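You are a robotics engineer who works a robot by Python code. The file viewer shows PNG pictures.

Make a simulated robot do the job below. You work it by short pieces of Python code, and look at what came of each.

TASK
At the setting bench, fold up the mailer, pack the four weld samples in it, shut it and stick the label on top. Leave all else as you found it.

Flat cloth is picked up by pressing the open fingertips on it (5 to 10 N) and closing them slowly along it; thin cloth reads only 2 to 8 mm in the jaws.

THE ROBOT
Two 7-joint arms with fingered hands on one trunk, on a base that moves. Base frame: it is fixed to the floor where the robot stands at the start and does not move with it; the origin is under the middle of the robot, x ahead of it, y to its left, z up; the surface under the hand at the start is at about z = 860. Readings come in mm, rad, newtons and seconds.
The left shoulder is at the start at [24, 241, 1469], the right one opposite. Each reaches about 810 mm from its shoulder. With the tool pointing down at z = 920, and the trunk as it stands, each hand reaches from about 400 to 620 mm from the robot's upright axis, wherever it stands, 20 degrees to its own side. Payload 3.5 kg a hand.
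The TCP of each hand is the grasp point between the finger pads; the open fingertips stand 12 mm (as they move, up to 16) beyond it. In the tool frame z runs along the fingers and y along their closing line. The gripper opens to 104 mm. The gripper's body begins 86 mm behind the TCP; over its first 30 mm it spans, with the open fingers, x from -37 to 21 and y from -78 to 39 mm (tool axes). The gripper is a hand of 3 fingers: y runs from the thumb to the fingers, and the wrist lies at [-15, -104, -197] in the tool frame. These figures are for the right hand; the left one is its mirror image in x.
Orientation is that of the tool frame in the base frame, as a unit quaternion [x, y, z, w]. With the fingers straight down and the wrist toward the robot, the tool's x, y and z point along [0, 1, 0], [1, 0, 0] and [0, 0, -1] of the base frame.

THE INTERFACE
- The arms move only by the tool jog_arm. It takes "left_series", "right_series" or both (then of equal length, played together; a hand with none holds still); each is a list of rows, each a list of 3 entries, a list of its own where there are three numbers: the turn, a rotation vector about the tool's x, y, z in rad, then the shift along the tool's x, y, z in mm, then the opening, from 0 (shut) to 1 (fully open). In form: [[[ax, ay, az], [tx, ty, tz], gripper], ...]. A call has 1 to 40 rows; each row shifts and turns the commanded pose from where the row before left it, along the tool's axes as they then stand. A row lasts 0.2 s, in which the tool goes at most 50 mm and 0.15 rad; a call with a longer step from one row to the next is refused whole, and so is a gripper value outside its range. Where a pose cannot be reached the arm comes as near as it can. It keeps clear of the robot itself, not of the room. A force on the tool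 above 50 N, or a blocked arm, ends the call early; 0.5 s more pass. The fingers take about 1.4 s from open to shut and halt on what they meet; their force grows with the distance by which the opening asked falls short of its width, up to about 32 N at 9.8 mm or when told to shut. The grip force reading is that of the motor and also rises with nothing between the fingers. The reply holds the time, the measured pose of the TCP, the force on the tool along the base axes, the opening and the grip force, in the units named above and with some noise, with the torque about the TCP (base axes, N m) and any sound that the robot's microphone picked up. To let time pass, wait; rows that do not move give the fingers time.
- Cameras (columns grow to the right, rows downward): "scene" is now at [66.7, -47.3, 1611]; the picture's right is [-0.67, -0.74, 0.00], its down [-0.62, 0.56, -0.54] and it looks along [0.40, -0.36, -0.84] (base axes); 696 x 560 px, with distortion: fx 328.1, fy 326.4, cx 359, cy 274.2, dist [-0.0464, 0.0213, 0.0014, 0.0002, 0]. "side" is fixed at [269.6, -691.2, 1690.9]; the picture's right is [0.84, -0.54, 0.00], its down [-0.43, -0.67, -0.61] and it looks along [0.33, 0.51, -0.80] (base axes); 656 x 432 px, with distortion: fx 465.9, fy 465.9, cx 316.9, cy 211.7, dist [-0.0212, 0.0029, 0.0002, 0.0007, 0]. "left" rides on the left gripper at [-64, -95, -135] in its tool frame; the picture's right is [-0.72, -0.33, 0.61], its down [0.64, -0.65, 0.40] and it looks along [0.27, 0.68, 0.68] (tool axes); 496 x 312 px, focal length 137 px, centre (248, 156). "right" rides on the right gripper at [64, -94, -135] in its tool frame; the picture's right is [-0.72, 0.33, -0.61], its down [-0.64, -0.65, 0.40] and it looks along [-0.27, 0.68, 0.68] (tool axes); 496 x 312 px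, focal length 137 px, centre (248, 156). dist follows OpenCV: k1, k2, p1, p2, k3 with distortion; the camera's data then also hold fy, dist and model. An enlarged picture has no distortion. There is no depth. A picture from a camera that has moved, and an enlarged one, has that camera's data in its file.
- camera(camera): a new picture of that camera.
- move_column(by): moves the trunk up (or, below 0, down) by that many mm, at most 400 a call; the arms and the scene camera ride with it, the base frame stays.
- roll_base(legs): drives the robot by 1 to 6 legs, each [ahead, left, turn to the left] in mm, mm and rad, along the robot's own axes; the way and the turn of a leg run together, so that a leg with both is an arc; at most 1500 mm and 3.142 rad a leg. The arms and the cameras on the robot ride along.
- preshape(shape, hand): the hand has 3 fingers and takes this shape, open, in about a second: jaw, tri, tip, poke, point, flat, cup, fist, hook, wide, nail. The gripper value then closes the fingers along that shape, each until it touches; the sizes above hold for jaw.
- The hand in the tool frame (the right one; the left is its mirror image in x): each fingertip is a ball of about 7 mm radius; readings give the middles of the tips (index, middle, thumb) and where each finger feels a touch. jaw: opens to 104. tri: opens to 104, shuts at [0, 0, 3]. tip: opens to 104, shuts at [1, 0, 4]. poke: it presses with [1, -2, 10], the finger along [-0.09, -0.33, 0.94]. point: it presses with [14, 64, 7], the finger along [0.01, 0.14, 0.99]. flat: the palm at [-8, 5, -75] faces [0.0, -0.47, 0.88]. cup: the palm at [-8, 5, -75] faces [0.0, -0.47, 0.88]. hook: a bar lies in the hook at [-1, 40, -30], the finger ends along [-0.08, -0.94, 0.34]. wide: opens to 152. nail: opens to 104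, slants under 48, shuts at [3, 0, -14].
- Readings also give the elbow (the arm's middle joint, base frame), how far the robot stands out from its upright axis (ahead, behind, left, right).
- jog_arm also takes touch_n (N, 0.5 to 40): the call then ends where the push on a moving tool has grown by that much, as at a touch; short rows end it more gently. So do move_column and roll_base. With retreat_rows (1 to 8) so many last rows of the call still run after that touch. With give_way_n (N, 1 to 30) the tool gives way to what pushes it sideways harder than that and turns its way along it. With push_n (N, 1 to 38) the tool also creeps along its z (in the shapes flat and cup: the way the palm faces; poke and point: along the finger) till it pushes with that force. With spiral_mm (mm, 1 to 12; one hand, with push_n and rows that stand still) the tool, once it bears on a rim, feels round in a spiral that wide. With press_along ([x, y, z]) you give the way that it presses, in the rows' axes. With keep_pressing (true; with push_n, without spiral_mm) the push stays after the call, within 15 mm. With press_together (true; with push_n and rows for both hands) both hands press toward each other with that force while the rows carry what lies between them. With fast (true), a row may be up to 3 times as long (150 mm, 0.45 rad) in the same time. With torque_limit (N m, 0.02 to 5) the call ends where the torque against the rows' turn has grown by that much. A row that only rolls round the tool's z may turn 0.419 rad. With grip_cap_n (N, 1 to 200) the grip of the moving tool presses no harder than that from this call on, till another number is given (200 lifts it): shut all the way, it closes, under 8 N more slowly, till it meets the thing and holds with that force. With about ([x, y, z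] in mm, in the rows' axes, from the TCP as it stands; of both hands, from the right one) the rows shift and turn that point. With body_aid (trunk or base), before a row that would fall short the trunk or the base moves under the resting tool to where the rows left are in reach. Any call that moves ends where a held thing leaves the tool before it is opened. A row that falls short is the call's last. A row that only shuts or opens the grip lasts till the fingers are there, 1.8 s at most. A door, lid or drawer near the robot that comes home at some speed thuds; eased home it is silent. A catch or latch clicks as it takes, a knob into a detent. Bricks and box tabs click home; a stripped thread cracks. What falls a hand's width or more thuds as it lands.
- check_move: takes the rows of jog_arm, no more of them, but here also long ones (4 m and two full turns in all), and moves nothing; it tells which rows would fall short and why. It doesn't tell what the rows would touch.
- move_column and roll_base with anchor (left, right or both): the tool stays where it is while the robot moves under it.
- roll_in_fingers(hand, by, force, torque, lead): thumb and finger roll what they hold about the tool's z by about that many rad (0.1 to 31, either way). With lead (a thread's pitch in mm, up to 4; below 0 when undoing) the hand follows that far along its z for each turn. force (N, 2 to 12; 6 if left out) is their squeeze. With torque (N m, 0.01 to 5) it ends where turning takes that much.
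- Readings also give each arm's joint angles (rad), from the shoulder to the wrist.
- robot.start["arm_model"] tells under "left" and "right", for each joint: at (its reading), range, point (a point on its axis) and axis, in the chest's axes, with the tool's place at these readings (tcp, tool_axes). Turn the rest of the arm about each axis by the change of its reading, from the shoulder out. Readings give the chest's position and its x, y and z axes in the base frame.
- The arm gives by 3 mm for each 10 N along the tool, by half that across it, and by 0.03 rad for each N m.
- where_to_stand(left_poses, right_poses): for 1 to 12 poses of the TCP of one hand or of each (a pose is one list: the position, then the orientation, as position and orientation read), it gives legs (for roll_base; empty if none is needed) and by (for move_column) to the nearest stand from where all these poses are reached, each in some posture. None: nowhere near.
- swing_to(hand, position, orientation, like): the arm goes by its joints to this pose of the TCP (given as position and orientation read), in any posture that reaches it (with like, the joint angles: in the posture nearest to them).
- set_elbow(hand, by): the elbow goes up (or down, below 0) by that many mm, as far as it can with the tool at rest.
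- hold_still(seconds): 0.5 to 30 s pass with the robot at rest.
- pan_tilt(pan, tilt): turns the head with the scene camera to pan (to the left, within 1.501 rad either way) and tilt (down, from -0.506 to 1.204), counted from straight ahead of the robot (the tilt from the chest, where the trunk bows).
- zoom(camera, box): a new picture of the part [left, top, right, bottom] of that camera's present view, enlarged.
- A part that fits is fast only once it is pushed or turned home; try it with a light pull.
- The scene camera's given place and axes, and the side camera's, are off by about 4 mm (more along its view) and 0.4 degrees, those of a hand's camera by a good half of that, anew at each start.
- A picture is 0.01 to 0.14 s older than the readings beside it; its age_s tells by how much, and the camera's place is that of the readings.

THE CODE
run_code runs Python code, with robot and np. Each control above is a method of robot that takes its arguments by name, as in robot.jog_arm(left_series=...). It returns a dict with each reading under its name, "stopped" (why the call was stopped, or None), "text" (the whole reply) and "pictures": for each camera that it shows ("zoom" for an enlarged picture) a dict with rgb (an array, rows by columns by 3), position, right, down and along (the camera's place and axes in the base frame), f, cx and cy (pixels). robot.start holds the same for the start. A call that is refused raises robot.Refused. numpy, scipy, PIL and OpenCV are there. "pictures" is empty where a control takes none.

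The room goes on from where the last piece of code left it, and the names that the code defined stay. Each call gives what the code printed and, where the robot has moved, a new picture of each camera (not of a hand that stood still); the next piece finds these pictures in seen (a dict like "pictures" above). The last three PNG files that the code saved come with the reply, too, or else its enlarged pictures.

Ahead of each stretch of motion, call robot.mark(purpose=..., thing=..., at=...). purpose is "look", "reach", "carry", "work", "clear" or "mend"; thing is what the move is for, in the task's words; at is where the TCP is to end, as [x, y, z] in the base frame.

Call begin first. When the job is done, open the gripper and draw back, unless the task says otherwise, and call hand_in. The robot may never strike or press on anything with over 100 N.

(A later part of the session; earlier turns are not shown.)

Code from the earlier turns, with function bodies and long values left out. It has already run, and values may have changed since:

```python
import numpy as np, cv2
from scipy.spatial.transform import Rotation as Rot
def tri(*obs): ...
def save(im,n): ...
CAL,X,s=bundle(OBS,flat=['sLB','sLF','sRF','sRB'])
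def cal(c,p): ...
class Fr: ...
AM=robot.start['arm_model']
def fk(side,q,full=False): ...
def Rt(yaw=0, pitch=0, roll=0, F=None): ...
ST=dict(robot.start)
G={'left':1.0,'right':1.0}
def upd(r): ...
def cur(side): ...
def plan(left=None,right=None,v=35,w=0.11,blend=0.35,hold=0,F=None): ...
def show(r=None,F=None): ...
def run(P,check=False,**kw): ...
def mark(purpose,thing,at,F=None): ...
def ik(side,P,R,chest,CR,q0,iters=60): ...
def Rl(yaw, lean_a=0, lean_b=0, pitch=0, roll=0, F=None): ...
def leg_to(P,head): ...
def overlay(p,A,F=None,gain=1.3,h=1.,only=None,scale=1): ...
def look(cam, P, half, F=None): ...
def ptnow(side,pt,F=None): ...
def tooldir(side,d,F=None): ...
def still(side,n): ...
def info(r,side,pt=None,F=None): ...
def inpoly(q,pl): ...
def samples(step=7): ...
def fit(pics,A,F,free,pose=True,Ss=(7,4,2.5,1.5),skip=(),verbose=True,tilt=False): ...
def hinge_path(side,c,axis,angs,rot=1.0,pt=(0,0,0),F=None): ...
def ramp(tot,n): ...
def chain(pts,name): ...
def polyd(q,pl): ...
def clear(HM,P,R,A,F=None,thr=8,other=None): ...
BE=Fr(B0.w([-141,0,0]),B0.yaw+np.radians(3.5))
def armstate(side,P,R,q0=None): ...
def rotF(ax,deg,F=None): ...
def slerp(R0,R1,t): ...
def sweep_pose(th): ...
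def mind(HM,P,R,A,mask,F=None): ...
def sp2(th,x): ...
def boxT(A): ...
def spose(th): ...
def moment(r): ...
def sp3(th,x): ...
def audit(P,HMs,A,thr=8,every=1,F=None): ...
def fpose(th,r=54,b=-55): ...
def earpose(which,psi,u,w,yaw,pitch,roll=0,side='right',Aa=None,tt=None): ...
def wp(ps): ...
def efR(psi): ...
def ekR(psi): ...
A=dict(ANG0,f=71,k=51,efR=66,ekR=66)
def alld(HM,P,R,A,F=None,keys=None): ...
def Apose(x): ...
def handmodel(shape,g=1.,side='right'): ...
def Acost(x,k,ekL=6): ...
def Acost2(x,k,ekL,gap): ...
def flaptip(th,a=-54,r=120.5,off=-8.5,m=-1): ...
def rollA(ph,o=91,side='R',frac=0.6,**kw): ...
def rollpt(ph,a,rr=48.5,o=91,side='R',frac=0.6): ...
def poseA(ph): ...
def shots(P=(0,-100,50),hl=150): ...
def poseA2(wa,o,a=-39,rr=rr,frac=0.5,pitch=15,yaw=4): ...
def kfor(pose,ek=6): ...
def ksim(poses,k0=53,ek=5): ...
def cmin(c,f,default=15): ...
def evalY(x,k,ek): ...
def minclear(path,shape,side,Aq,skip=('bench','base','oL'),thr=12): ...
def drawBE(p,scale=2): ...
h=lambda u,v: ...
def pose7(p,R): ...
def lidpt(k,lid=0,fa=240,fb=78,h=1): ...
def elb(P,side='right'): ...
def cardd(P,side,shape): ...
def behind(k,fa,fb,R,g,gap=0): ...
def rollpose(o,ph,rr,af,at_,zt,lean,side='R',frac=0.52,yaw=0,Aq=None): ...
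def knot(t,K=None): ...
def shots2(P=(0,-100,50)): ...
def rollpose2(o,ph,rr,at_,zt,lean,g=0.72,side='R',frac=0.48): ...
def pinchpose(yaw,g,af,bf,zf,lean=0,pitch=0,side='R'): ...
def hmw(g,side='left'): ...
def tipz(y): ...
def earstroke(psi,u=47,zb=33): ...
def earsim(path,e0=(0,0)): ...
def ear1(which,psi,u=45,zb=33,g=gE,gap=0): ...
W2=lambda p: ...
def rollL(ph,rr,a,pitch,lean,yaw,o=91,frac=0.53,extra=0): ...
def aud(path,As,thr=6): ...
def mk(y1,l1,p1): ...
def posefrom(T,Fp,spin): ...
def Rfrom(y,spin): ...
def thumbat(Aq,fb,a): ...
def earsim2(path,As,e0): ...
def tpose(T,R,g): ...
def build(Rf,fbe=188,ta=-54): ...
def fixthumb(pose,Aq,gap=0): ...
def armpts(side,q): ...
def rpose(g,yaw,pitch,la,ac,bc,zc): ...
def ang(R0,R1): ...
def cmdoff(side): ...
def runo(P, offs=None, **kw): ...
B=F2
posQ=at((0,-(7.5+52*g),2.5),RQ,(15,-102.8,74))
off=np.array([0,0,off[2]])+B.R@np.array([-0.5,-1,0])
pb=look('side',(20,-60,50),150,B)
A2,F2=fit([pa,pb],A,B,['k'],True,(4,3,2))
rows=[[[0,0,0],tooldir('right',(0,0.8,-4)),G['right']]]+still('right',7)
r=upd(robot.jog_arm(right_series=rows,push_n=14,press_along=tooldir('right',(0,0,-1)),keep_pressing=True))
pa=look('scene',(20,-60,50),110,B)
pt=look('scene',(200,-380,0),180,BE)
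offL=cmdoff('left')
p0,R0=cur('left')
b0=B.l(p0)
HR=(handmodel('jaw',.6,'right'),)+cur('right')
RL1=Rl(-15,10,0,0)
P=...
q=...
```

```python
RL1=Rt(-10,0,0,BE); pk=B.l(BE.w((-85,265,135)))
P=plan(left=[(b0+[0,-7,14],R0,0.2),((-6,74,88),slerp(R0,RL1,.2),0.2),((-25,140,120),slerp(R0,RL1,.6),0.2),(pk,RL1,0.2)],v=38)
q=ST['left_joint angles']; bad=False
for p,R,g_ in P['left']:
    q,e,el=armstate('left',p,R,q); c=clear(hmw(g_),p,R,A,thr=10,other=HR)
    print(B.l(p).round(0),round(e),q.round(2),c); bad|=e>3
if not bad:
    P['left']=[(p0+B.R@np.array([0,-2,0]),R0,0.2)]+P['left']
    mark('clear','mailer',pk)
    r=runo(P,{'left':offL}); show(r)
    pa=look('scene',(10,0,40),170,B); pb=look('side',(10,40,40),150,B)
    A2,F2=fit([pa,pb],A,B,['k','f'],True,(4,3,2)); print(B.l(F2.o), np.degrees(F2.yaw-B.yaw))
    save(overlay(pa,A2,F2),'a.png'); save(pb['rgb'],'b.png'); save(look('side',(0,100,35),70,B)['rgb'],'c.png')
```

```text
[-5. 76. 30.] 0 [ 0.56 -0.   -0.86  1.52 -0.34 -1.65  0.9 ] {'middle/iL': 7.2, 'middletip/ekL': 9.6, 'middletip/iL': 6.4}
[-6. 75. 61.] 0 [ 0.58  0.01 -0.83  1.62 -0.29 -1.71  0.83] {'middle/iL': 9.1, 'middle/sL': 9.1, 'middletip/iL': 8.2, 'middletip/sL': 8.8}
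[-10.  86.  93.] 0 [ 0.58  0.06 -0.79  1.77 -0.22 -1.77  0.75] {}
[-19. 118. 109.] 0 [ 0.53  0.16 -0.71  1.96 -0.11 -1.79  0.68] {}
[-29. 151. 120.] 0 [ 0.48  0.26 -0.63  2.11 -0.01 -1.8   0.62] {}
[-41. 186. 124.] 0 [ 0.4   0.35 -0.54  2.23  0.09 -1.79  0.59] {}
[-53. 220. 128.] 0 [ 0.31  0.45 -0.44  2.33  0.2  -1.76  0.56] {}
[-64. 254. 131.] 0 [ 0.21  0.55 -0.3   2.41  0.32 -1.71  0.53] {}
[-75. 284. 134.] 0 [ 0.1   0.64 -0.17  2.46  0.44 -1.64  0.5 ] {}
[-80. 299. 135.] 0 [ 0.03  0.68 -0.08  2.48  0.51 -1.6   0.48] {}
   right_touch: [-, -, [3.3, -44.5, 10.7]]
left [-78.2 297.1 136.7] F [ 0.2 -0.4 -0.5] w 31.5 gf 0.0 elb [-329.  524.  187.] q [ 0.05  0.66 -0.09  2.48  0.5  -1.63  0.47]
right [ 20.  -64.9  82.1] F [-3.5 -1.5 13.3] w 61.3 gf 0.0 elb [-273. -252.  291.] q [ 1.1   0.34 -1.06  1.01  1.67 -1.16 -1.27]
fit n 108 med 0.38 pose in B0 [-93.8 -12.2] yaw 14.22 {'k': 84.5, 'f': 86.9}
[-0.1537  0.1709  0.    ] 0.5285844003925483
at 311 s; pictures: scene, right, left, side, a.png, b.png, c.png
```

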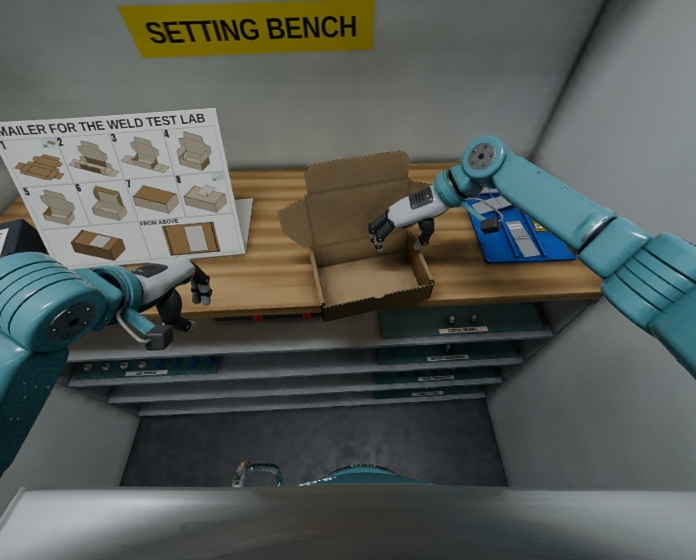

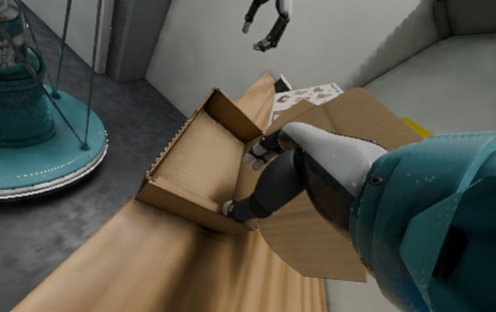

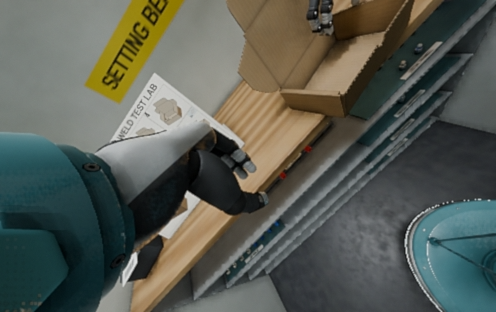

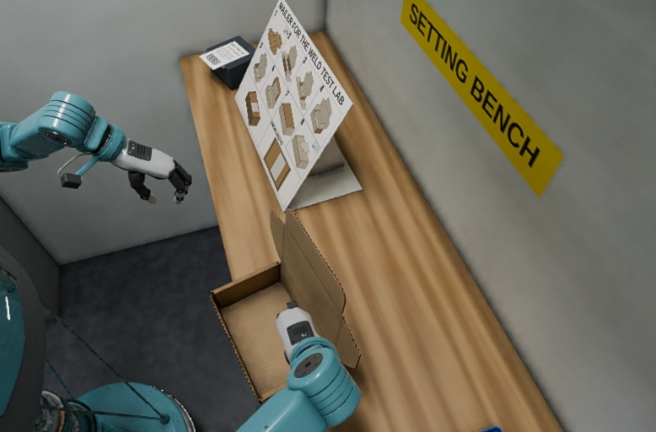

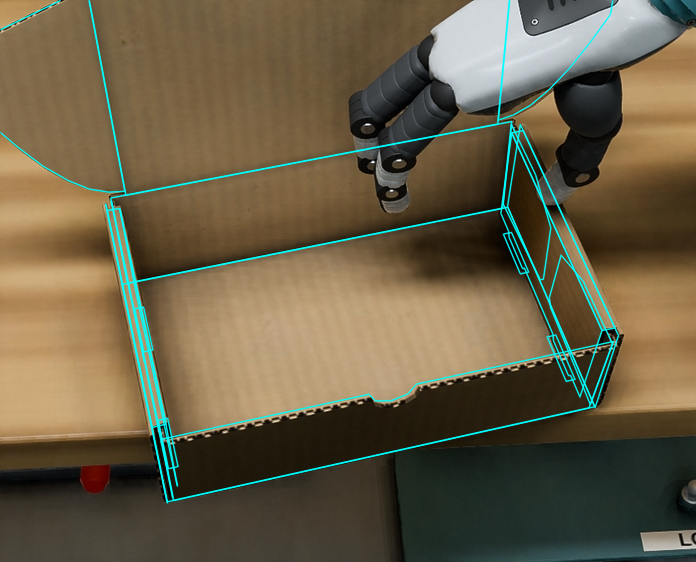

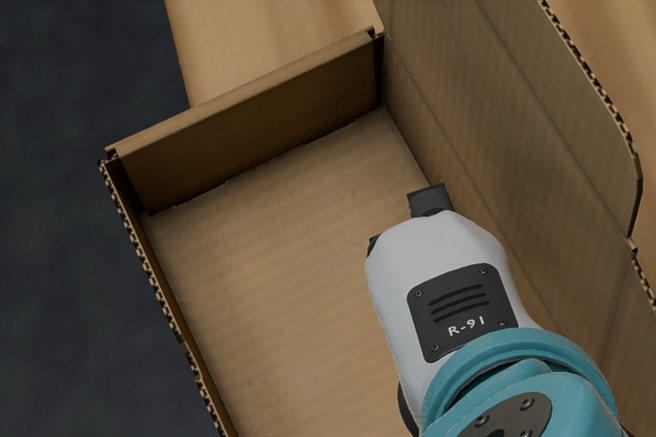

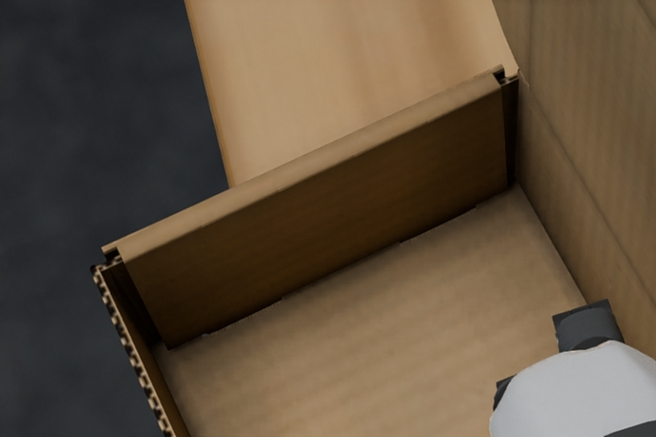

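```python
B=F2; A.update(k=84.5,f=85)
off=cmdoff('right'); print(off@B.R)
p0,R0=cur('right'); b0=B.l(p0)
Rg=Rl(90,15,0,0); pg=np.array([5,-104.2,44])
P=plan(right=[(b0+[-2,-6,10],R0,0.6),((8,-100,84),slerp(R0,Rg,.8),0.42),(pg+[0,0,8],Rg,0.25),(pg,Rg,0.2)],v=25)
q=ST['right_joint angles']
for p,R,g_ in P['right']:
    q,e,el=armstate('right',p,R,q)
    print(B.l(p).round(0),round(g_,2),round(e),q.round(2),BE.l(B.w(el)).round(0),clear(handmodel('jaw',g_,'right'),p,R,A,thr=9))
# where the box is to go
Bt=Fr(BE.w((105,-20,0))[:2],BE.yaw)
Rg2=Bt.R@B.R.T@Rg
print(armstate('right',Bt.w(pg),Rg2,q))
```

```text
[ 0.1807 -0.2476 -6.357 ]
[ 18. -70.  90.] 0.6 0 [ 1.11  0.36 -1.06  1.04  1.67 -1.17 -1.26] [-179. -316.  294.] {}
[ 14. -82.  89.] 0.53 0 [ 1.1   0.4  -1.07  1.09  1.66 -1.17 -1.31] [-184. -328.  294.] {}
[ 10. -94.  85.] 0.46 0 [ 1.09  0.44 -1.07  1.14  1.64 -1.17 -1.36] [-190. -338.  293.] {}
[   7. -102.   72.] 0.35 0 [ 1.06  0.46 -1.08  1.16  1.62 -1.14 -1.43] [-195. -343.  288.] {}
[   5. -104.   52.] 0.25 0 [ 1.04  0.45 -1.09  1.14  1.61 -1.12 -1.49] [-198. -341.  280.] {'thumbtip/oR': 8.6}
[   5. -104.   44.] 0.2 0 [ 1.03  0.44 -1.09  1.12  1.61 -1.11 -1.51] [-199. -338.  277.] {'indextip/iR': 6.5, 'middletip/iR': 6.5, 'thumbtip/oR': 6.1}
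(array([ 1.0649,  0.3789, -1.0781,  0.9658,  1.5671, -1.0282, -1.424 ]), np.float64(0.0002902134848979018), array([-286.0587, -256.6025,  283.5218]))
at 311 s; pictures: scene, side
```

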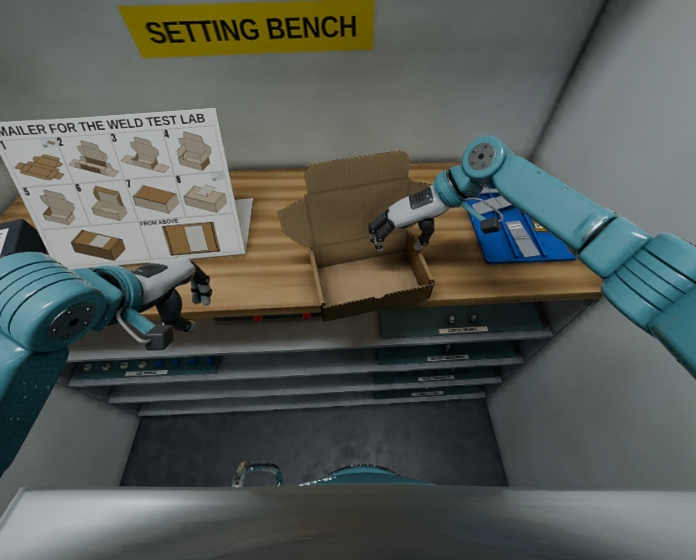

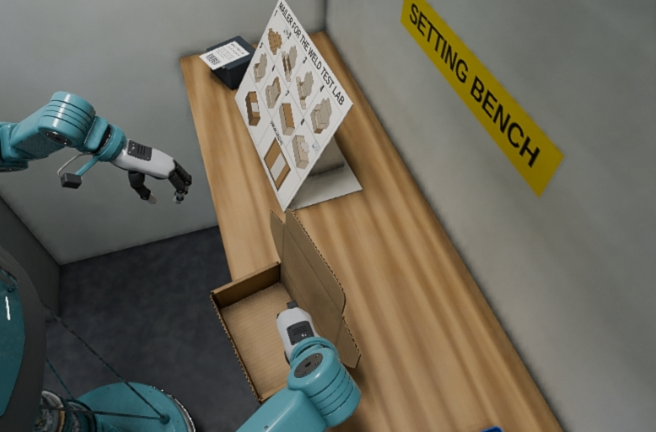

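```python
P['right']=[(p0+[0,0,6],R0,0.6)]+P['right']
mark('reach','mailer',pg)
r=runo(P,{'right':off}); show(r)
G['right']=0.0
r=upd(robot.jog_arm(right_series=still('right',1),grip_cap_n=10)); show(r); info(r,'right')
```

```text
left [-74.  297.6 135.9] F [ 0.5  0.1 -0.3] w 31.5 gf 0.1 elb [-320.  529.  192.] q [ 0.05  0.66 -0.09  2.48  0.49 -1.63  0.47]
right [   4.4 -105.3   42.9] F [0.3 1.3 0.1] w 19.5 gf 0.1 elb [-305. -275.  273.] q [ 1.01  0.44 -1.06  1.12  1.6  -1.12 -1.52]
   left_mean force: [0.24, 0.14, 0.06]
   right_mean force: [0.22, -0.02, 0.08]
   right_touch: [[5.5, 4.2, 4.3], [-11.0, 3.5, 3.4], [0.0, -5.9, 3.0]]
left [-73.9 297.6 135.8] F [-0.3 -0.4 -0.5] w 31.5 gf 0.1 elb [-320.  529.  192.] q [ 0.05  0.66 -0.09  2.48  0.49 -1.63  0.47]
right [   4.3 -105.6   42.5] F [-0.8  0.9 -0.2] w 4.7 gf 10.2 elb [-305. -275.  273.] q [ 1.01  0.44 -1.06  1.12  1.6  -1.12 -1.52]
right tips [[-0.8, -97.3, 37.2], [14.8, -95.1, 42.7], [5.1, -116.7, 40.3]] touch [[5.5, 4.2, 4.3], [-11.0, 3.5, 3.4], [0.0, -5.9, 3.0]] meanF [ 0.22 -0.    0.08]
at 314 s; pictures: scene, right, side
```

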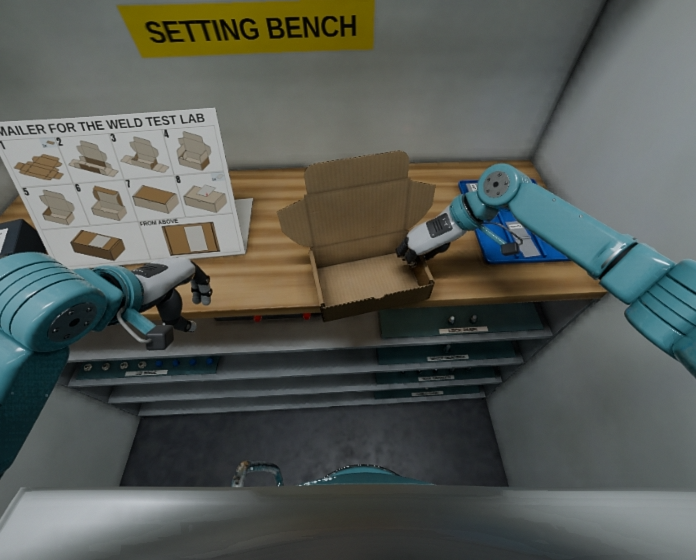

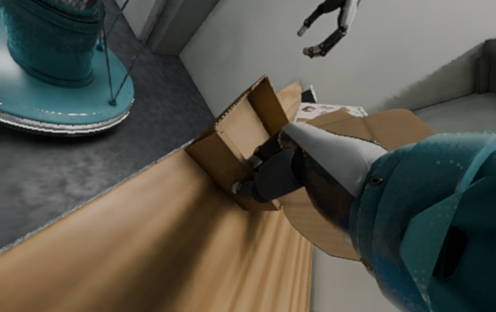

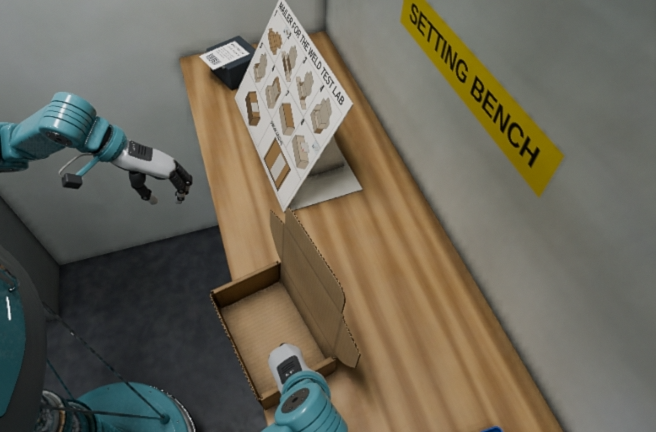

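```python
p0,R0=cur('right'); pl_=B.l(p0)
Rg2=Bt.R@B.R.T@R0; tgt=Bt.w(pl_)+[0,0,0.5]
mark('carry','mailer',B.l(tgt))
P=plan(right=[(B.l(tgt),Rg2,0.0)],v=12,w=0.04)
print(len(P['right']))
r=run(P); show(r)
pa=look('scene',(10,0,60),210,Bt); pb=look('side',(10,0,60),200,Bt)
A2,F2=fit([pa,pb],A,Bt,['k','f'],True,(10,6,3,2)); print(BE.l(F2.o), np.degrees(F2.yaw-BE.yaw))
save(overlay(pa,A2,F2),'a.png'); save(overlay(pb,A2,F2),'b.png')
```

```text
7
   right_touch: [[5.7, 3.1, 3.5], [-12.5, 5.3, 4.3], [0.0, -6.1, 3.3]]
left [-73.9 297.6 135.8] F [0.5 0.1 0.5] w 31.5 gf 0.0 elb [-320.  529.  192.] q [ 0.05  0.66 -0.09  2.48  0.49 -1.63  0.47]
right [  42.7 -118.3   42.1] F [ 0.6 -0.1  0.9] w 3.8 gf 10.3 elb [-290. -257.  279.] q [ 1.04  0.38 -1.04  0.97  1.56 -1.04 -1.44]
fit n 173 med 0.42 pose in B0 [-46.8 -15.1] yaw 10.28 {'k': 84.7, 'f': 86.2}
[ 93.1379 -20.8482   0.    ] 6.776969108031645
at 316 s; pictures: scene, right, side, a.png, b.png
```

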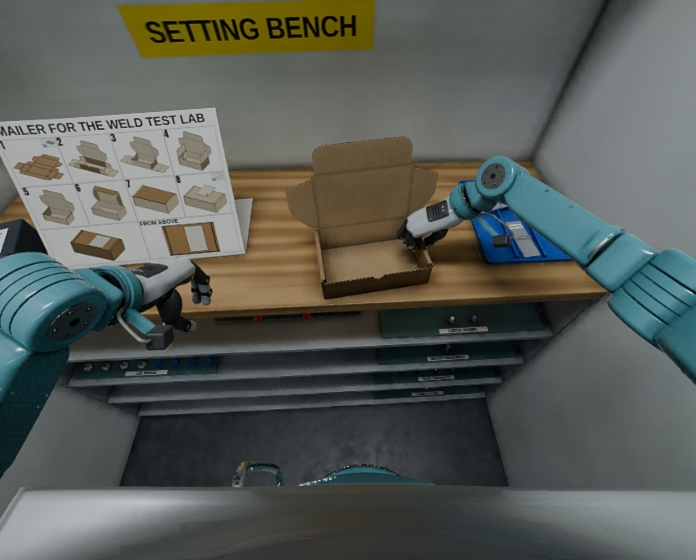

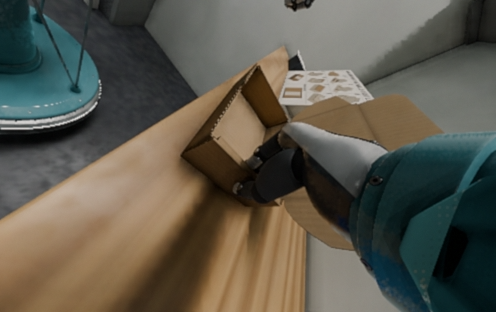

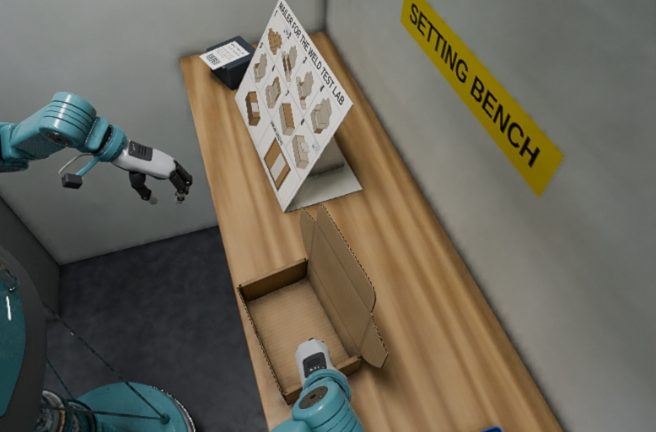

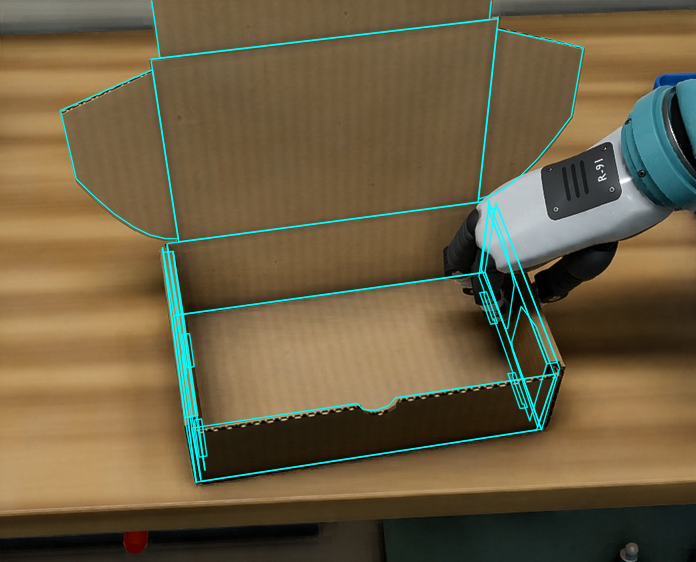

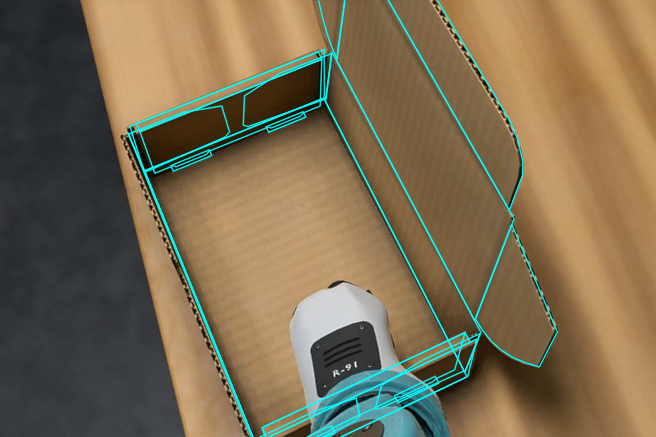

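```python
B=F2
p0,R0=cur('right')
Rg3=Rot.from_euler('z',-9,degrees=True).as_matrix()@R0; tgt=p0+BE.R@np.array([5,0,0.])
mark('carry','mailer',B.l(tgt))
r=run(plan(right=[(B.l(tgt),Rg3,0.0)],v=12,w=0.045)); show(r)
pa=look('scene',(10,0,60),210,Bt); pb=look('side',(10,0,60),200,Bt)
A2,F2=fit([pa,pb],A,Bt,['k','f'],True,(10,6,3,2)); print(BE.l(F2.o), np.degrees(F2.yaw-BE.yaw))
save(overlay(pa,A2,F2),'a.png')
pt=look('scene',(220,-380,0),170,BE); save(pt['rgb'],'b.png')
save(look('side',(250,-330,0),120,BE)['rgb'],'c.png')
```

```text
right_touch: [[4.4, 3.0, 4.2], [-11.6, 5.0, 3.8], [0.5, -6.5, 2.4]]
left [-140.   303.1  135.8] F [ 1.  -0.4 -0.4] w 31.5 gf 0.1 elb [-402.  517.  192.] q [ 0.05  0.66 -0.09  2.48  0.49 -1.63  0.47]
right [  10.1 -106.    43.7] F [ 0.4  0.2 -0.5] w 3.8 gf 10.2 elb [-321. -274.  280.] q [ 1.04  0.42 -1.09  1.06  1.49 -0.92 -1.21]
fit n 168 med 0.47 pose in B0 [-26.9 -12.1] yaw 0.4 {'k': 83.6, 'f': 90.1}
[113.1339 -19.0586   0.    ] -3.1001325850541837
at 318 s; pictures: scene, right, side, a.png, b.png, c.png
```

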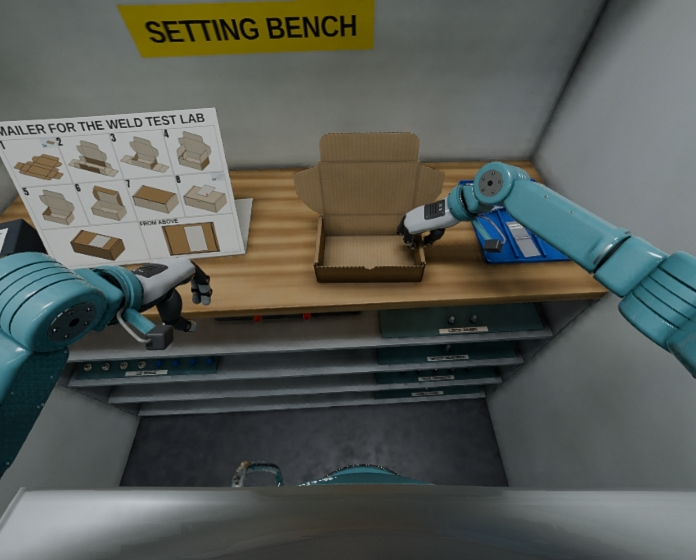

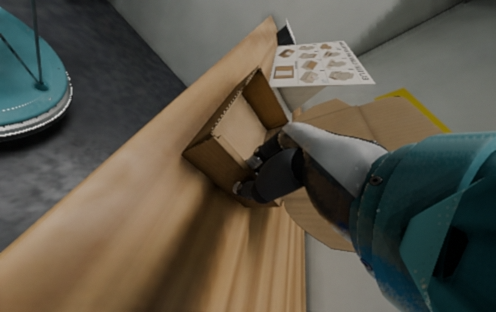

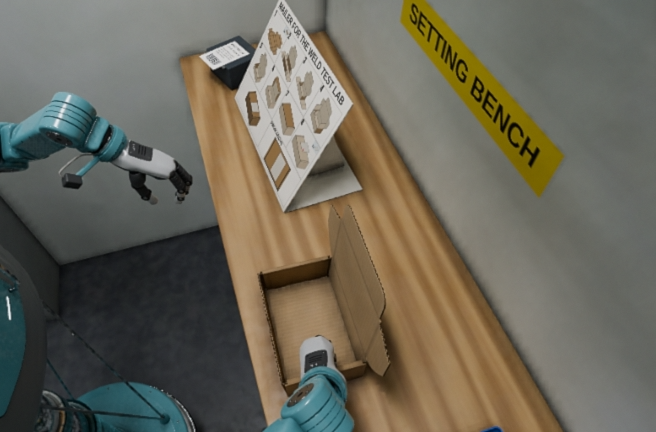

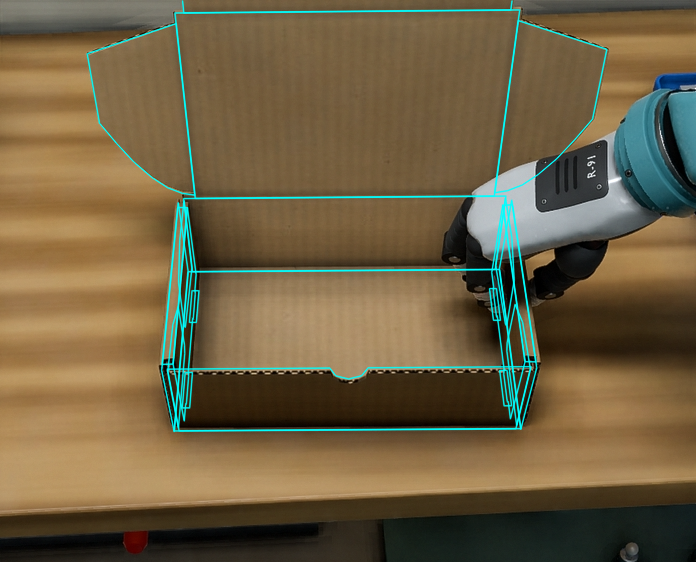

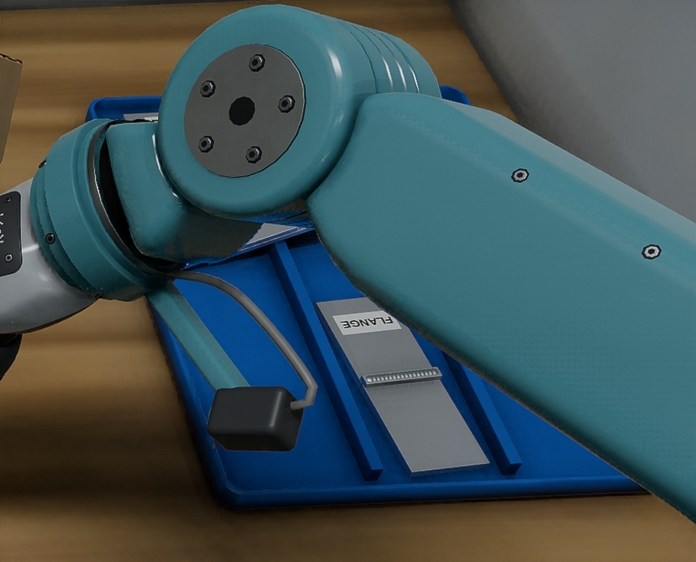

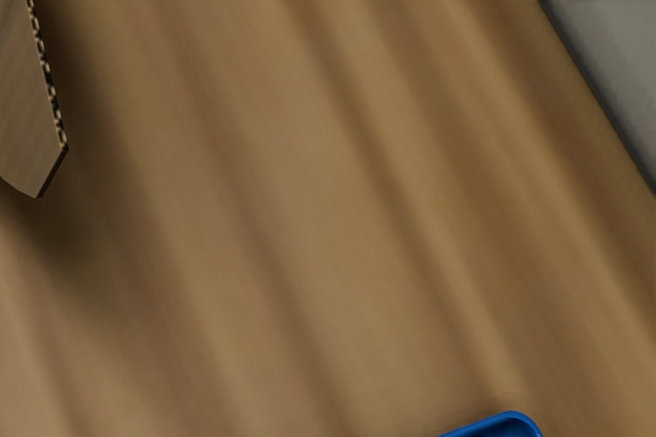

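```python
B=F2; A.update(k=84,f=86)
print([k for k in ST.keys()])
print({k:v for k,v in ST.items() if 'stand' in k or 'robot' in k or 'chest' in k})
p0,R0=cur('right'); b0=B.l(p0)
Rw=Rt(5,0,0,BE); pw=B.l(BE.w((5,-290,125)))
P=plan(right=[(b0+[0,0,8],R0,0.2),(b0+[-8,0,50],R0,0.3),((-50,-180,110),slerp(R0,Rw,.5),0.5),(pw,Rw,0.6)],v=35,w=0.13)
q=ST['right_joint angles']
for p,R,g_ in P['right']:
    q,e,el=armstate('right',p,R,q)
    print(B.l(p).round(0),round(g_,2),round(e),q.round(2),BE.l(B.w(el)).round(0),clear(handmodel('jaw',g_,'right'),p,R,A,thr=9))
```

```text
['stopped', 'text', 'time_s', 'left_position', 'left_orientation', 'left_wrist_force', 'left_wrist_torque', 'left_gripper_width', 'left_grip_force', 'left_shape', 'left_fingertips', 'left_joint angles', 'left_elbow', 'right_position', 'right_orientation', 'right_wrist_force', 'right_wrist_torque', 'right_gripper_width', 'right_grip_force', 'right_shape', 'right_fingertips', 'right_joint angles', 'right_elbow', 'trunk travel left (down, up)', 'robot x, y, heading', 'stands out', 'chest position', 'chest axes', 'head pan, tilt', 'pictures', 'arm_model', "right joints allow a turn about the tool's z of", "left joints allow a turn about the tool's z of", 'left_mean force', 'left_still pressing with', 'left_touch', 'right_mean force', 'right_touch', 'right hand out of reach, approached as far as the arm can', 'stopped in row 2 (left hand)', 'stopped in row 14 (left hand)', 'right_still pressing with', 'stopped in row 4 (left hand)', 'stopped in row 9 (right hand)', 'heard', 'stopped in row 10 (left hand)']
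{'robot x, y, heading': [-92.5, -199.6, -0.318], 'stands out': [608.0, 240.0, 496.0, 416.0], 'chest position': [-71.1, -206.8, 1290.3], 'chest axes': [[0.9474, -0.3122, -0.07], [0.313, 0.9498, 0.0], [0.0665, -0.0219, 0.9975]]}
[   8. -106.   46.] 0.06 0 [ 1.04  0.43 -1.09  1.07  1.49 -0.93 -1.2 ] [-192. -333.  279.] {'index/efR': 8.9, 'index/ekR': 5.8, 'index/iR': 1.8, 'index/oR': 8.0, 'indextip/efR': 6.7, 'indextip/ekR': 2.2, 'indextip/iR': -1.7, 'indextip/oR': 4.5, 'middle/ekR': 4.0, 'middle/iR': 0.8, 'middle/oR': 7.0, 'middletip/ekR': -0.2, 'middletip/iR': -3.4, 'middletip/oR': 2.8, 'thumb/ekR': 6.9, 'thumb/oR': 3.6, 'thumbtip/ekR': 3.2, 'thumbtip/iR': 6.4, 'thumbtip/oR': 0.2}
[   8. -106.   51.] 0.17 0 [ 1.05  0.43 -1.09  1.09  1.49 -0.94 -1.19] [-192. -334.  281.] {'index/iR': 7.0, 'indextip/ekR': 7.7, 'indextip/iR': 4.0, 'middle/iR': 6.3, 'middletip/ekR': 5.5, 'middletip/iR': 2.3, 'middletip/oR': 8.5, 'thumb/oR': 8.9, 'thumbtip/ekR': 9.0, 'thumbtip/oR': 5.9}
[   3. -106.   78.] 0.26 0 [ 1.08  0.48 -1.09  1.19  1.47 -0.97 -1.1 ] [-193. -347.  290.] {}
[  -7. -116.   96.] 0.33 0 [ 1.07  0.56 -1.1   1.33  1.41 -0.96 -0.91] [-203. -369.  295.] {}
[ -16. -130.   99.] 0.36 0 [ 1.05  0.63 -1.1   1.44  1.34 -0.92 -0.72] [-216. -386.  296.] {}
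[ -25. -143.  102.] 0.4 0 [ 1.03  0.69 -1.09  1.54  1.26 -0.9  -0.53] [-229. -402.  297.] {}
[ -34. -156.  105.] 0.44 0 [ 1.    0.75 -1.09  1.62  1.17 -0.89 -0.34] [-241. -415.  298.] {}
[ -43. -170.  108.] 0.47 0 [ 0.98  0.8  -1.07  1.7   1.09 -0.9  -0.16] [-253. -427.  299.] {}
[ -51. -186.  111.] 0.5 0 [ 0.95  0.85 -1.05  1.77  1.01 -0.92  0.01] [-265. -437.  301.] {}
[ -60. -202.  113.] 0.52 0 [ 0.92  0.9  -1.02  1.83  0.94 -0.95  0.17] [-277. -447.  303.] {}
[ -68. -219.  116.] 0.54 0 [ 0.89  0.94 -1.    1.88  0.89 -0.98  0.31] [-289. -456.  306.] {}
[ -75. -236.  119.] 0.56 0 [ 0.86  0.99 -0.97  1.92  0.85 -1.02  0.45] [-300. -464.  309.] {}
[ -83. -254.  121.] 0.58 0 [ 0.83  1.03 -0.94  1.96  0.81 -1.06  0.57] [-311. -471.  314.] {}
[ -90. -269.  124.] 0.59 0 [ 0.81  1.06 -0.92  1.99  0.79 -1.09  0.68] [-319. -477.  318.] {}
[ -93. -276.  125.] 0.6 0 [ 0.8   1.08 -0.91  2.    0.78 -1.11  0.73] [-323. -480.  320.] {}
at 318 s; pictures: none, as the robot has not moved
```

```python
def swivel(side,P,R,q0,ztarget,chest=None,CR=None,n=60):
    # posture with the elbow near height ztarget (above bench)
    chest=np.array(ST['chest position']) if chest is None else chest; CR=np.array(ST['chest axes']).T if CR is None else CR
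    q,e,J=ik(side,P,R,chest,CR,q0)
    for _ in range(n):
        p,T,pts,axs=fk(side,q,True); Jm=np.vstack([np.cross(axs,p-pts).T/200,axs.T]); nv=np.linalg.svd(Jm)[2][-1]
        dz=(CR@sum(np.cross(axs[i],pts[3]-pts[i])*nv[i] for i in range(3)))[2]
        err=ztarget+860-J[3][2]
        if abs(err)<2 or abs(dz)<8: break
        q2,e2,J2=ik(side,P,R,chest,CR,q+nv*np.clip(err/dz,-.08,.08))
        if e2>1 and e2>e: break
        q,e,J=q2,e2,J2
    return q,e,J
for tgt,yaw in (((60,-270,125),10),((80,-270,125),10),((80,-270,125),30)):
    Rw=Rt(yaw,0,0,BE); pw=B.l(BE.w(tgt))
    P=plan(right=[(b0+[0,0,8],R0,0.2),(b0+[-8,0,50],R0,0.3),((-25,-180,110),slerp(R0,Rw,.5),0.5),(pw,Rw,0.6)],v=35,w=0.13)
    E=elb(P); print(tgt,yaw,E[-1].round(0))
    q=ST['right_joint angles']
    for p,R,g_ in P['right']: q,e,el=armstate('right',p,R,q)
    for zt in (260,220,190,170):
        q2,e,J=swivel('right',p,R,q,zt); print('   ',zt,round(e),q2.round(2),BE.l(J[3]).round(0))
```

```text
(60, -270, 125) 10 [-278. -451.  309.]
    260 0 [ 0.71  0.77 -0.62  1.77  0.75 -1.25  0.37] [-285. -423.  260.]
    220 0 [ 0.59  0.59 -0.36  1.77  0.63 -1.39  0.2 ] [-288. -385.  220.]
    190 0 [ 0.53  0.38 -0.14  1.77  0.49 -1.51  0.01] [-285. -335.  190.]
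    170 0 [ 0.53  0.08  0.14  1.77  0.24 -1.63 -0.3 ] [-272. -254.  173.]
(80, -270, 125) 10 [-264. -440.  308.]
    260 0 [ 0.76  0.72 -0.62  1.67  0.75 -1.24  0.33] [-270. -412.  260.]
    220 0 [ 0.64  0.53 -0.35  1.67  0.61 -1.38  0.15] [-272. -371.  220.]
    190 0 [ 0.58  0.29 -0.08  1.68  0.42 -1.51 -0.08] [-267. -311.  191.]
    170 0 [ 0.59  0.09  0.12  1.68  0.24 -1.58 -0.29] [-258. -257.  182.]
(80, -270, 125) 30 [-261. -444.  319.]
    260 0 [ 0.77  0.69 -0.54  1.55  1.01 -1.22 -0.17] [-266. -408.  260.]
    220 0 [ 0.66  0.48 -0.23  1.55  0.81 -1.42 -0.33] [-262. -360.  220.]
    190 0 [ 0.65  0.13  0.17  1.55  0.46 -1.65 -0.63] [-244. -271.  195.]
    170 0 [ 0.65  0.13  0.17  1.55  0.46 -1.65 -0.63] [-244. -271.  195.]
at 318 s; pictures: none, as the robot has not moved
```

```python
Rw=Rt(5,0,0,BE); pw=B.l(BE.w((30,-290,125)))
P=plan(right=[(b0+[0,0,8],R0,0.2),(b0+[-8,0,50],R0,0.3),((-40,-180,110),slerp(R0,Rw,.5),0.5),(pw,Rw,0.6)],v=35,w=0.13)
for zt in (240,220,200):
    q,e,J=swivel('right',p0,R0,ST['right_joint angles'],zt); print(zt,round(e),q.round(2),BE.l(J[3]).round(0))
    o=[]
    for p,R,g_ in P['right']:
        q,e,el=armstate('right',p,R,q); o.append(BE.l(B.w(el)))
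    print('   ',np.array(o)[::3].round(0).tolist(),np.array(o)[-1].round(0),q.round(2))
```

```text
240 0 [ 0.87  0.29 -0.65  1.07  1.15 -1.15 -1.27] [-207. -299.  240.]
    [[-207.0, -300.0, 241.0], [-217.0, -326.0, 242.0], [-255.0, -359.0, 226.0], [-286.0, -380.0, 218.0], [-309.0, -395.0, 215.0]] [-317. -399.  214.] [ 0.48  0.64 -0.28  1.9   0.6  -1.42  0.29]
220 0 [ 0.79  0.14 -0.33  1.07  0.89 -1.3  -1.37] [-214. -262.  221.]
    [[-214.0, -263.0, 221.0], [-224.0, -277.0, 214.0], [-260.0, -293.0, 189.0], [-287.0, -300.0, 175.0], [-302.0, -303.0, 168.0]] [-305. -303.  166.] [ 0.43  0.26  0.05  1.9   0.35 -1.62 -0.08]
200 0 [ 0.76  0.   -0.08  1.07  0.67 -1.41 -1.49] [-216. -228.  214.]
    [[-215.0, -228.0, 214.0], [-225.0, -231.0, 206.0], [-257.0, -232.0, 180.0], [-278.0, -229.0, 167.0], [-286.0, -228.0, 162.0]] [-286. -228.  162.] [ 0.47 -0.02  0.27  1.9   0.13 -1.69 -0.37]
at 318 s; pictures: none, as the robot has not moved
```

```python
mark('clear','mailer',b0)
r=upd(robot.set_elbow(hand='right',by=-50)); show(r,BE)
p0,R0=cur('right'); b0=B.l(p0)
P=plan(right=[(b0+[0,1,3],R0,0.22),(b0+[-8,1,50],R0,0.3),((-40,-180,110),slerp(R0,Rw,.5),0.5),(pw,Rw,0.6)],v=35,w=0.13)
E=elb(P); print(E[:,1].min())
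if E[:,1].min()>-420:
    mark('reach','weld samples',pw)
    r=run(P,grip_cap_n=200); show(r,BE)
    T1=look('scene',(225,-380,0),160,BE); save(T1['rgb'],'a.png')
    H1=cal('right',robot.camera(camera='right')['pictures']['right']) if 'right' in CAL else None
    print(CAL.keys())
```

```text
right_touch: [[5.1, 3.0, 3.4], [-12.1, 5.1, 4.3], [1.0, -6.1, 3.1]]
left [-81.7 263.8 135.8] F [ 0.5  1.1 -0.4] w 31.5 gf 0.1 elb [-367.  445.  192.] q [ 0.05  0.66 -0.09  2.48  0.49 -1.63  0.47]
right [ 114.6 -122.2   43.4] F [-0.4  0.5  0.1] w 3.9 gf 10.4 elb [-209. -291.  233.] q [ 0.84  0.24 -0.56  1.06  1.08 -1.19 -1.3 ]
-372.5961056675017
left [-81.7 263.5 135.8] F [-0.1  0.2  0.1] w 31.5 gf 0.0 elb [-367.  445.  192.] q [ 0.05  0.66 -0.09  2.48  0.49 -1.63  0.47]
right [  29.6 -290.9  126.4] F [-0.7  0.3  1.1] w 62.6 gf 0.1 elb [-316. -365.  189.] q [ 0.44  0.5  -0.15  1.9   0.5  -1.51  0.16]
dict_keys(['scene', 'side', 'left', 'right'])
at 322 s; pictures: scene, right, side, a.png
```

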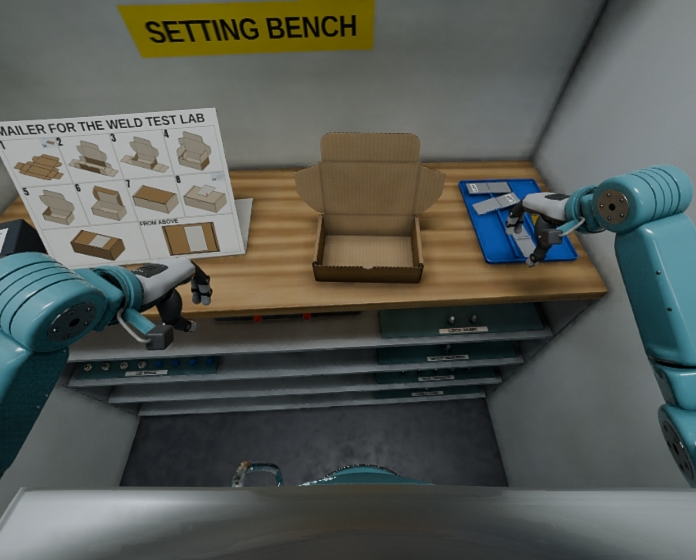

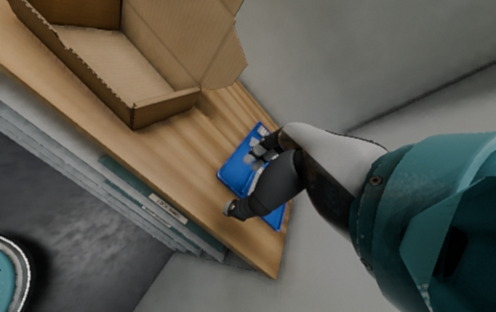

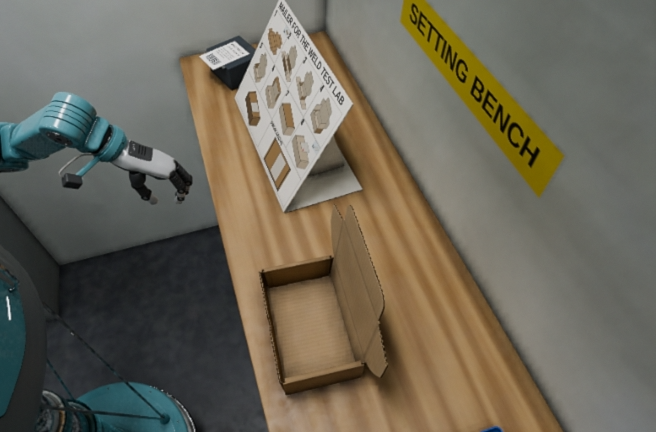

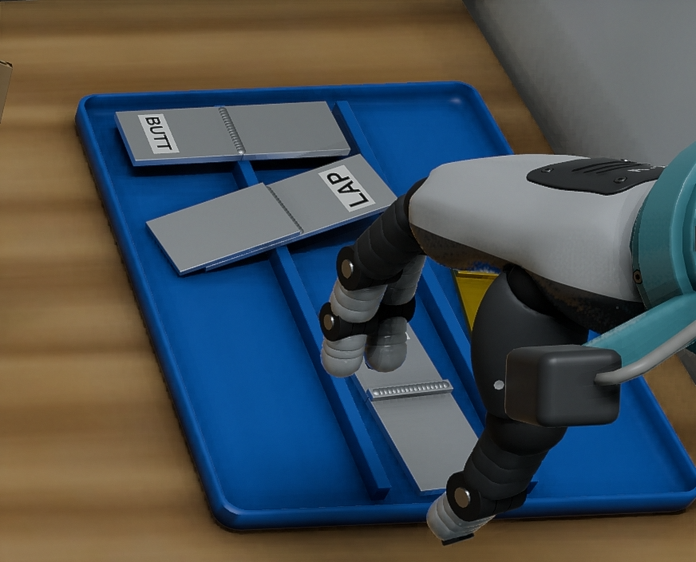

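```python
T1b=look('scene',(310,-345,5),90,BE)
print(BE.l(np.r_[ST['robot x, y, heading'][:2],860]))
leg=leg_to(BE.w((-290,20,0)),BE.yaw+np.radians(2)); print(leg)
mark('reach','weld samples',(222,-255,126),BE)
r=upd(robot.roll_base(legs=[leg])); show(r,BE)
print(BE.l(np.r_[ST['robot x, y, heading'][:2],860]),np.degrees(ST['robot x, y, heading'][2]-BE.yaw))
T2=look('scene',(225,-380,0),170,BE); save(T2['rgb'],'a.png'); save(T1b['rgb'],'b.png')
```

```text
[-457.6466   25.4741    0.    ]
[167.75876913556561, -3.5437996453602016, 0.09285252649273146]
left [ 63.7 291.5 135. ] F [ 0.6  0.6 -0.2] w 31.5 gf 0.0 elb [-235.  447.  190.] q [ 0.05  0.66 -0.09  2.48  0.49 -1.63  0.47]
right [ 223.3 -249.9  125.3] F [0.6 0.6 0.5] w 62.6 gf 0.2 elb [-112. -358.  191.] q [ 0.44  0.5  -0.15  1.9   0.51 -1.51  0.16]
[-293.209    20.3853    0.    ] 1.8365622710172318
at 324 s; pictures: scene, right, left, side, a.png, b.png
```

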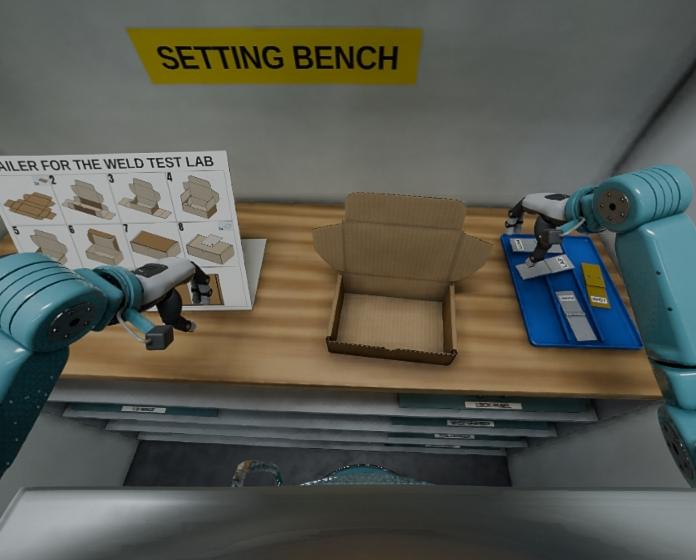

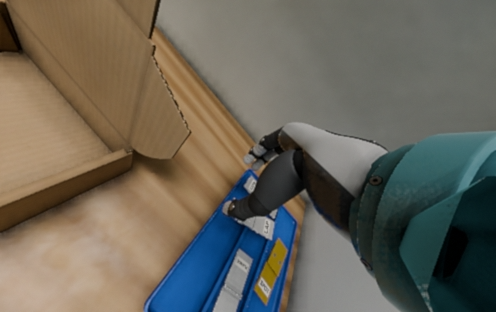

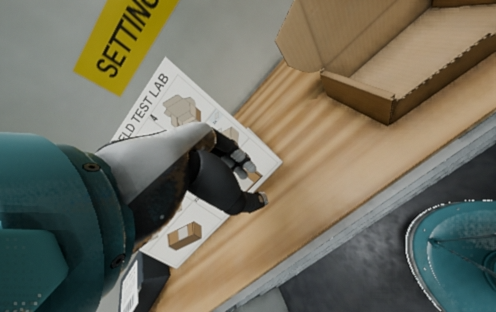

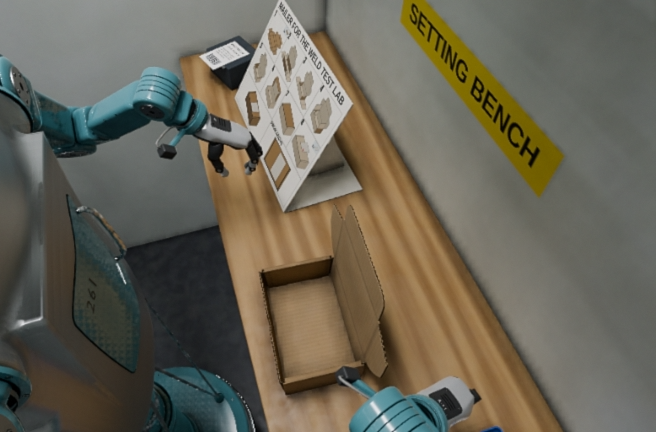

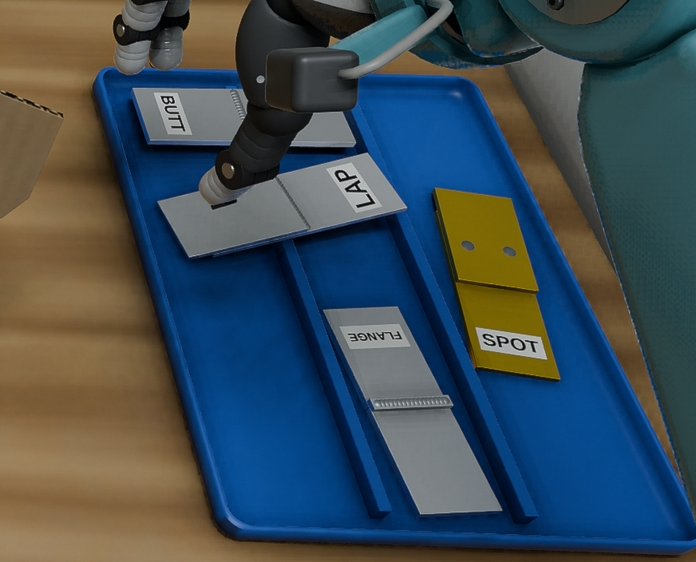

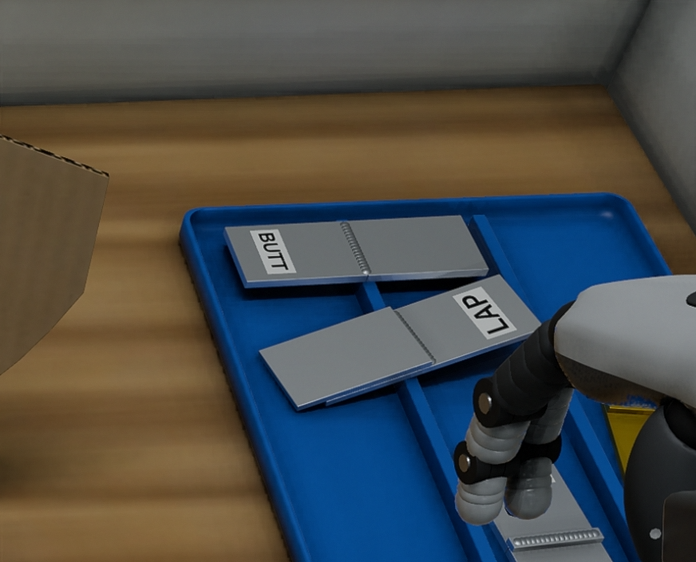

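```python
T2a=look('scene',(300,-350,8),85,BE); T2b=look('scene',(190,-420,8),110,BE)
H2=look('right',(200,-410,5),130,BE)
save(T2a['rgb'],'a.png'); save(T2b['rgb'],'b.png'); save(cv2.resize(H2['rgb'],None,fx=2,fy=2,interpolation=cv2.INTER_CUBIC),'c.png')
for n,u1,u2 in [('B bl',(224,227),(133,88)),('B fl',(246,281),(150,140)),('B fr',(488,269),(356,141)),('L bl',(259,351),(157,201)),('L fl',(297,408),(189,257)),('L br',(500,275),(368,152))]:
    X,res=tri((T1b,u1),(T2,u2)); print(n,BE.l(X).round(1),res)
```

```text
B bl [ 339.9 -293.7   16.3] [0.2 0.2]
B fl [ 302.4 -294.    16.4] [0.1 0.1]
B fr [ 308.7 -407.    11.7] [0.2 0.2]
L bl [ 271.3 -295.2    3.2] [0. 0.]
L fl [ 235.  -302.3    3.3] [0.2 0.2]
L br [ 292.6 -403.    21.8] [0.1 0.1]
at 324 s; pictures: a.png, b.png, c.png
```

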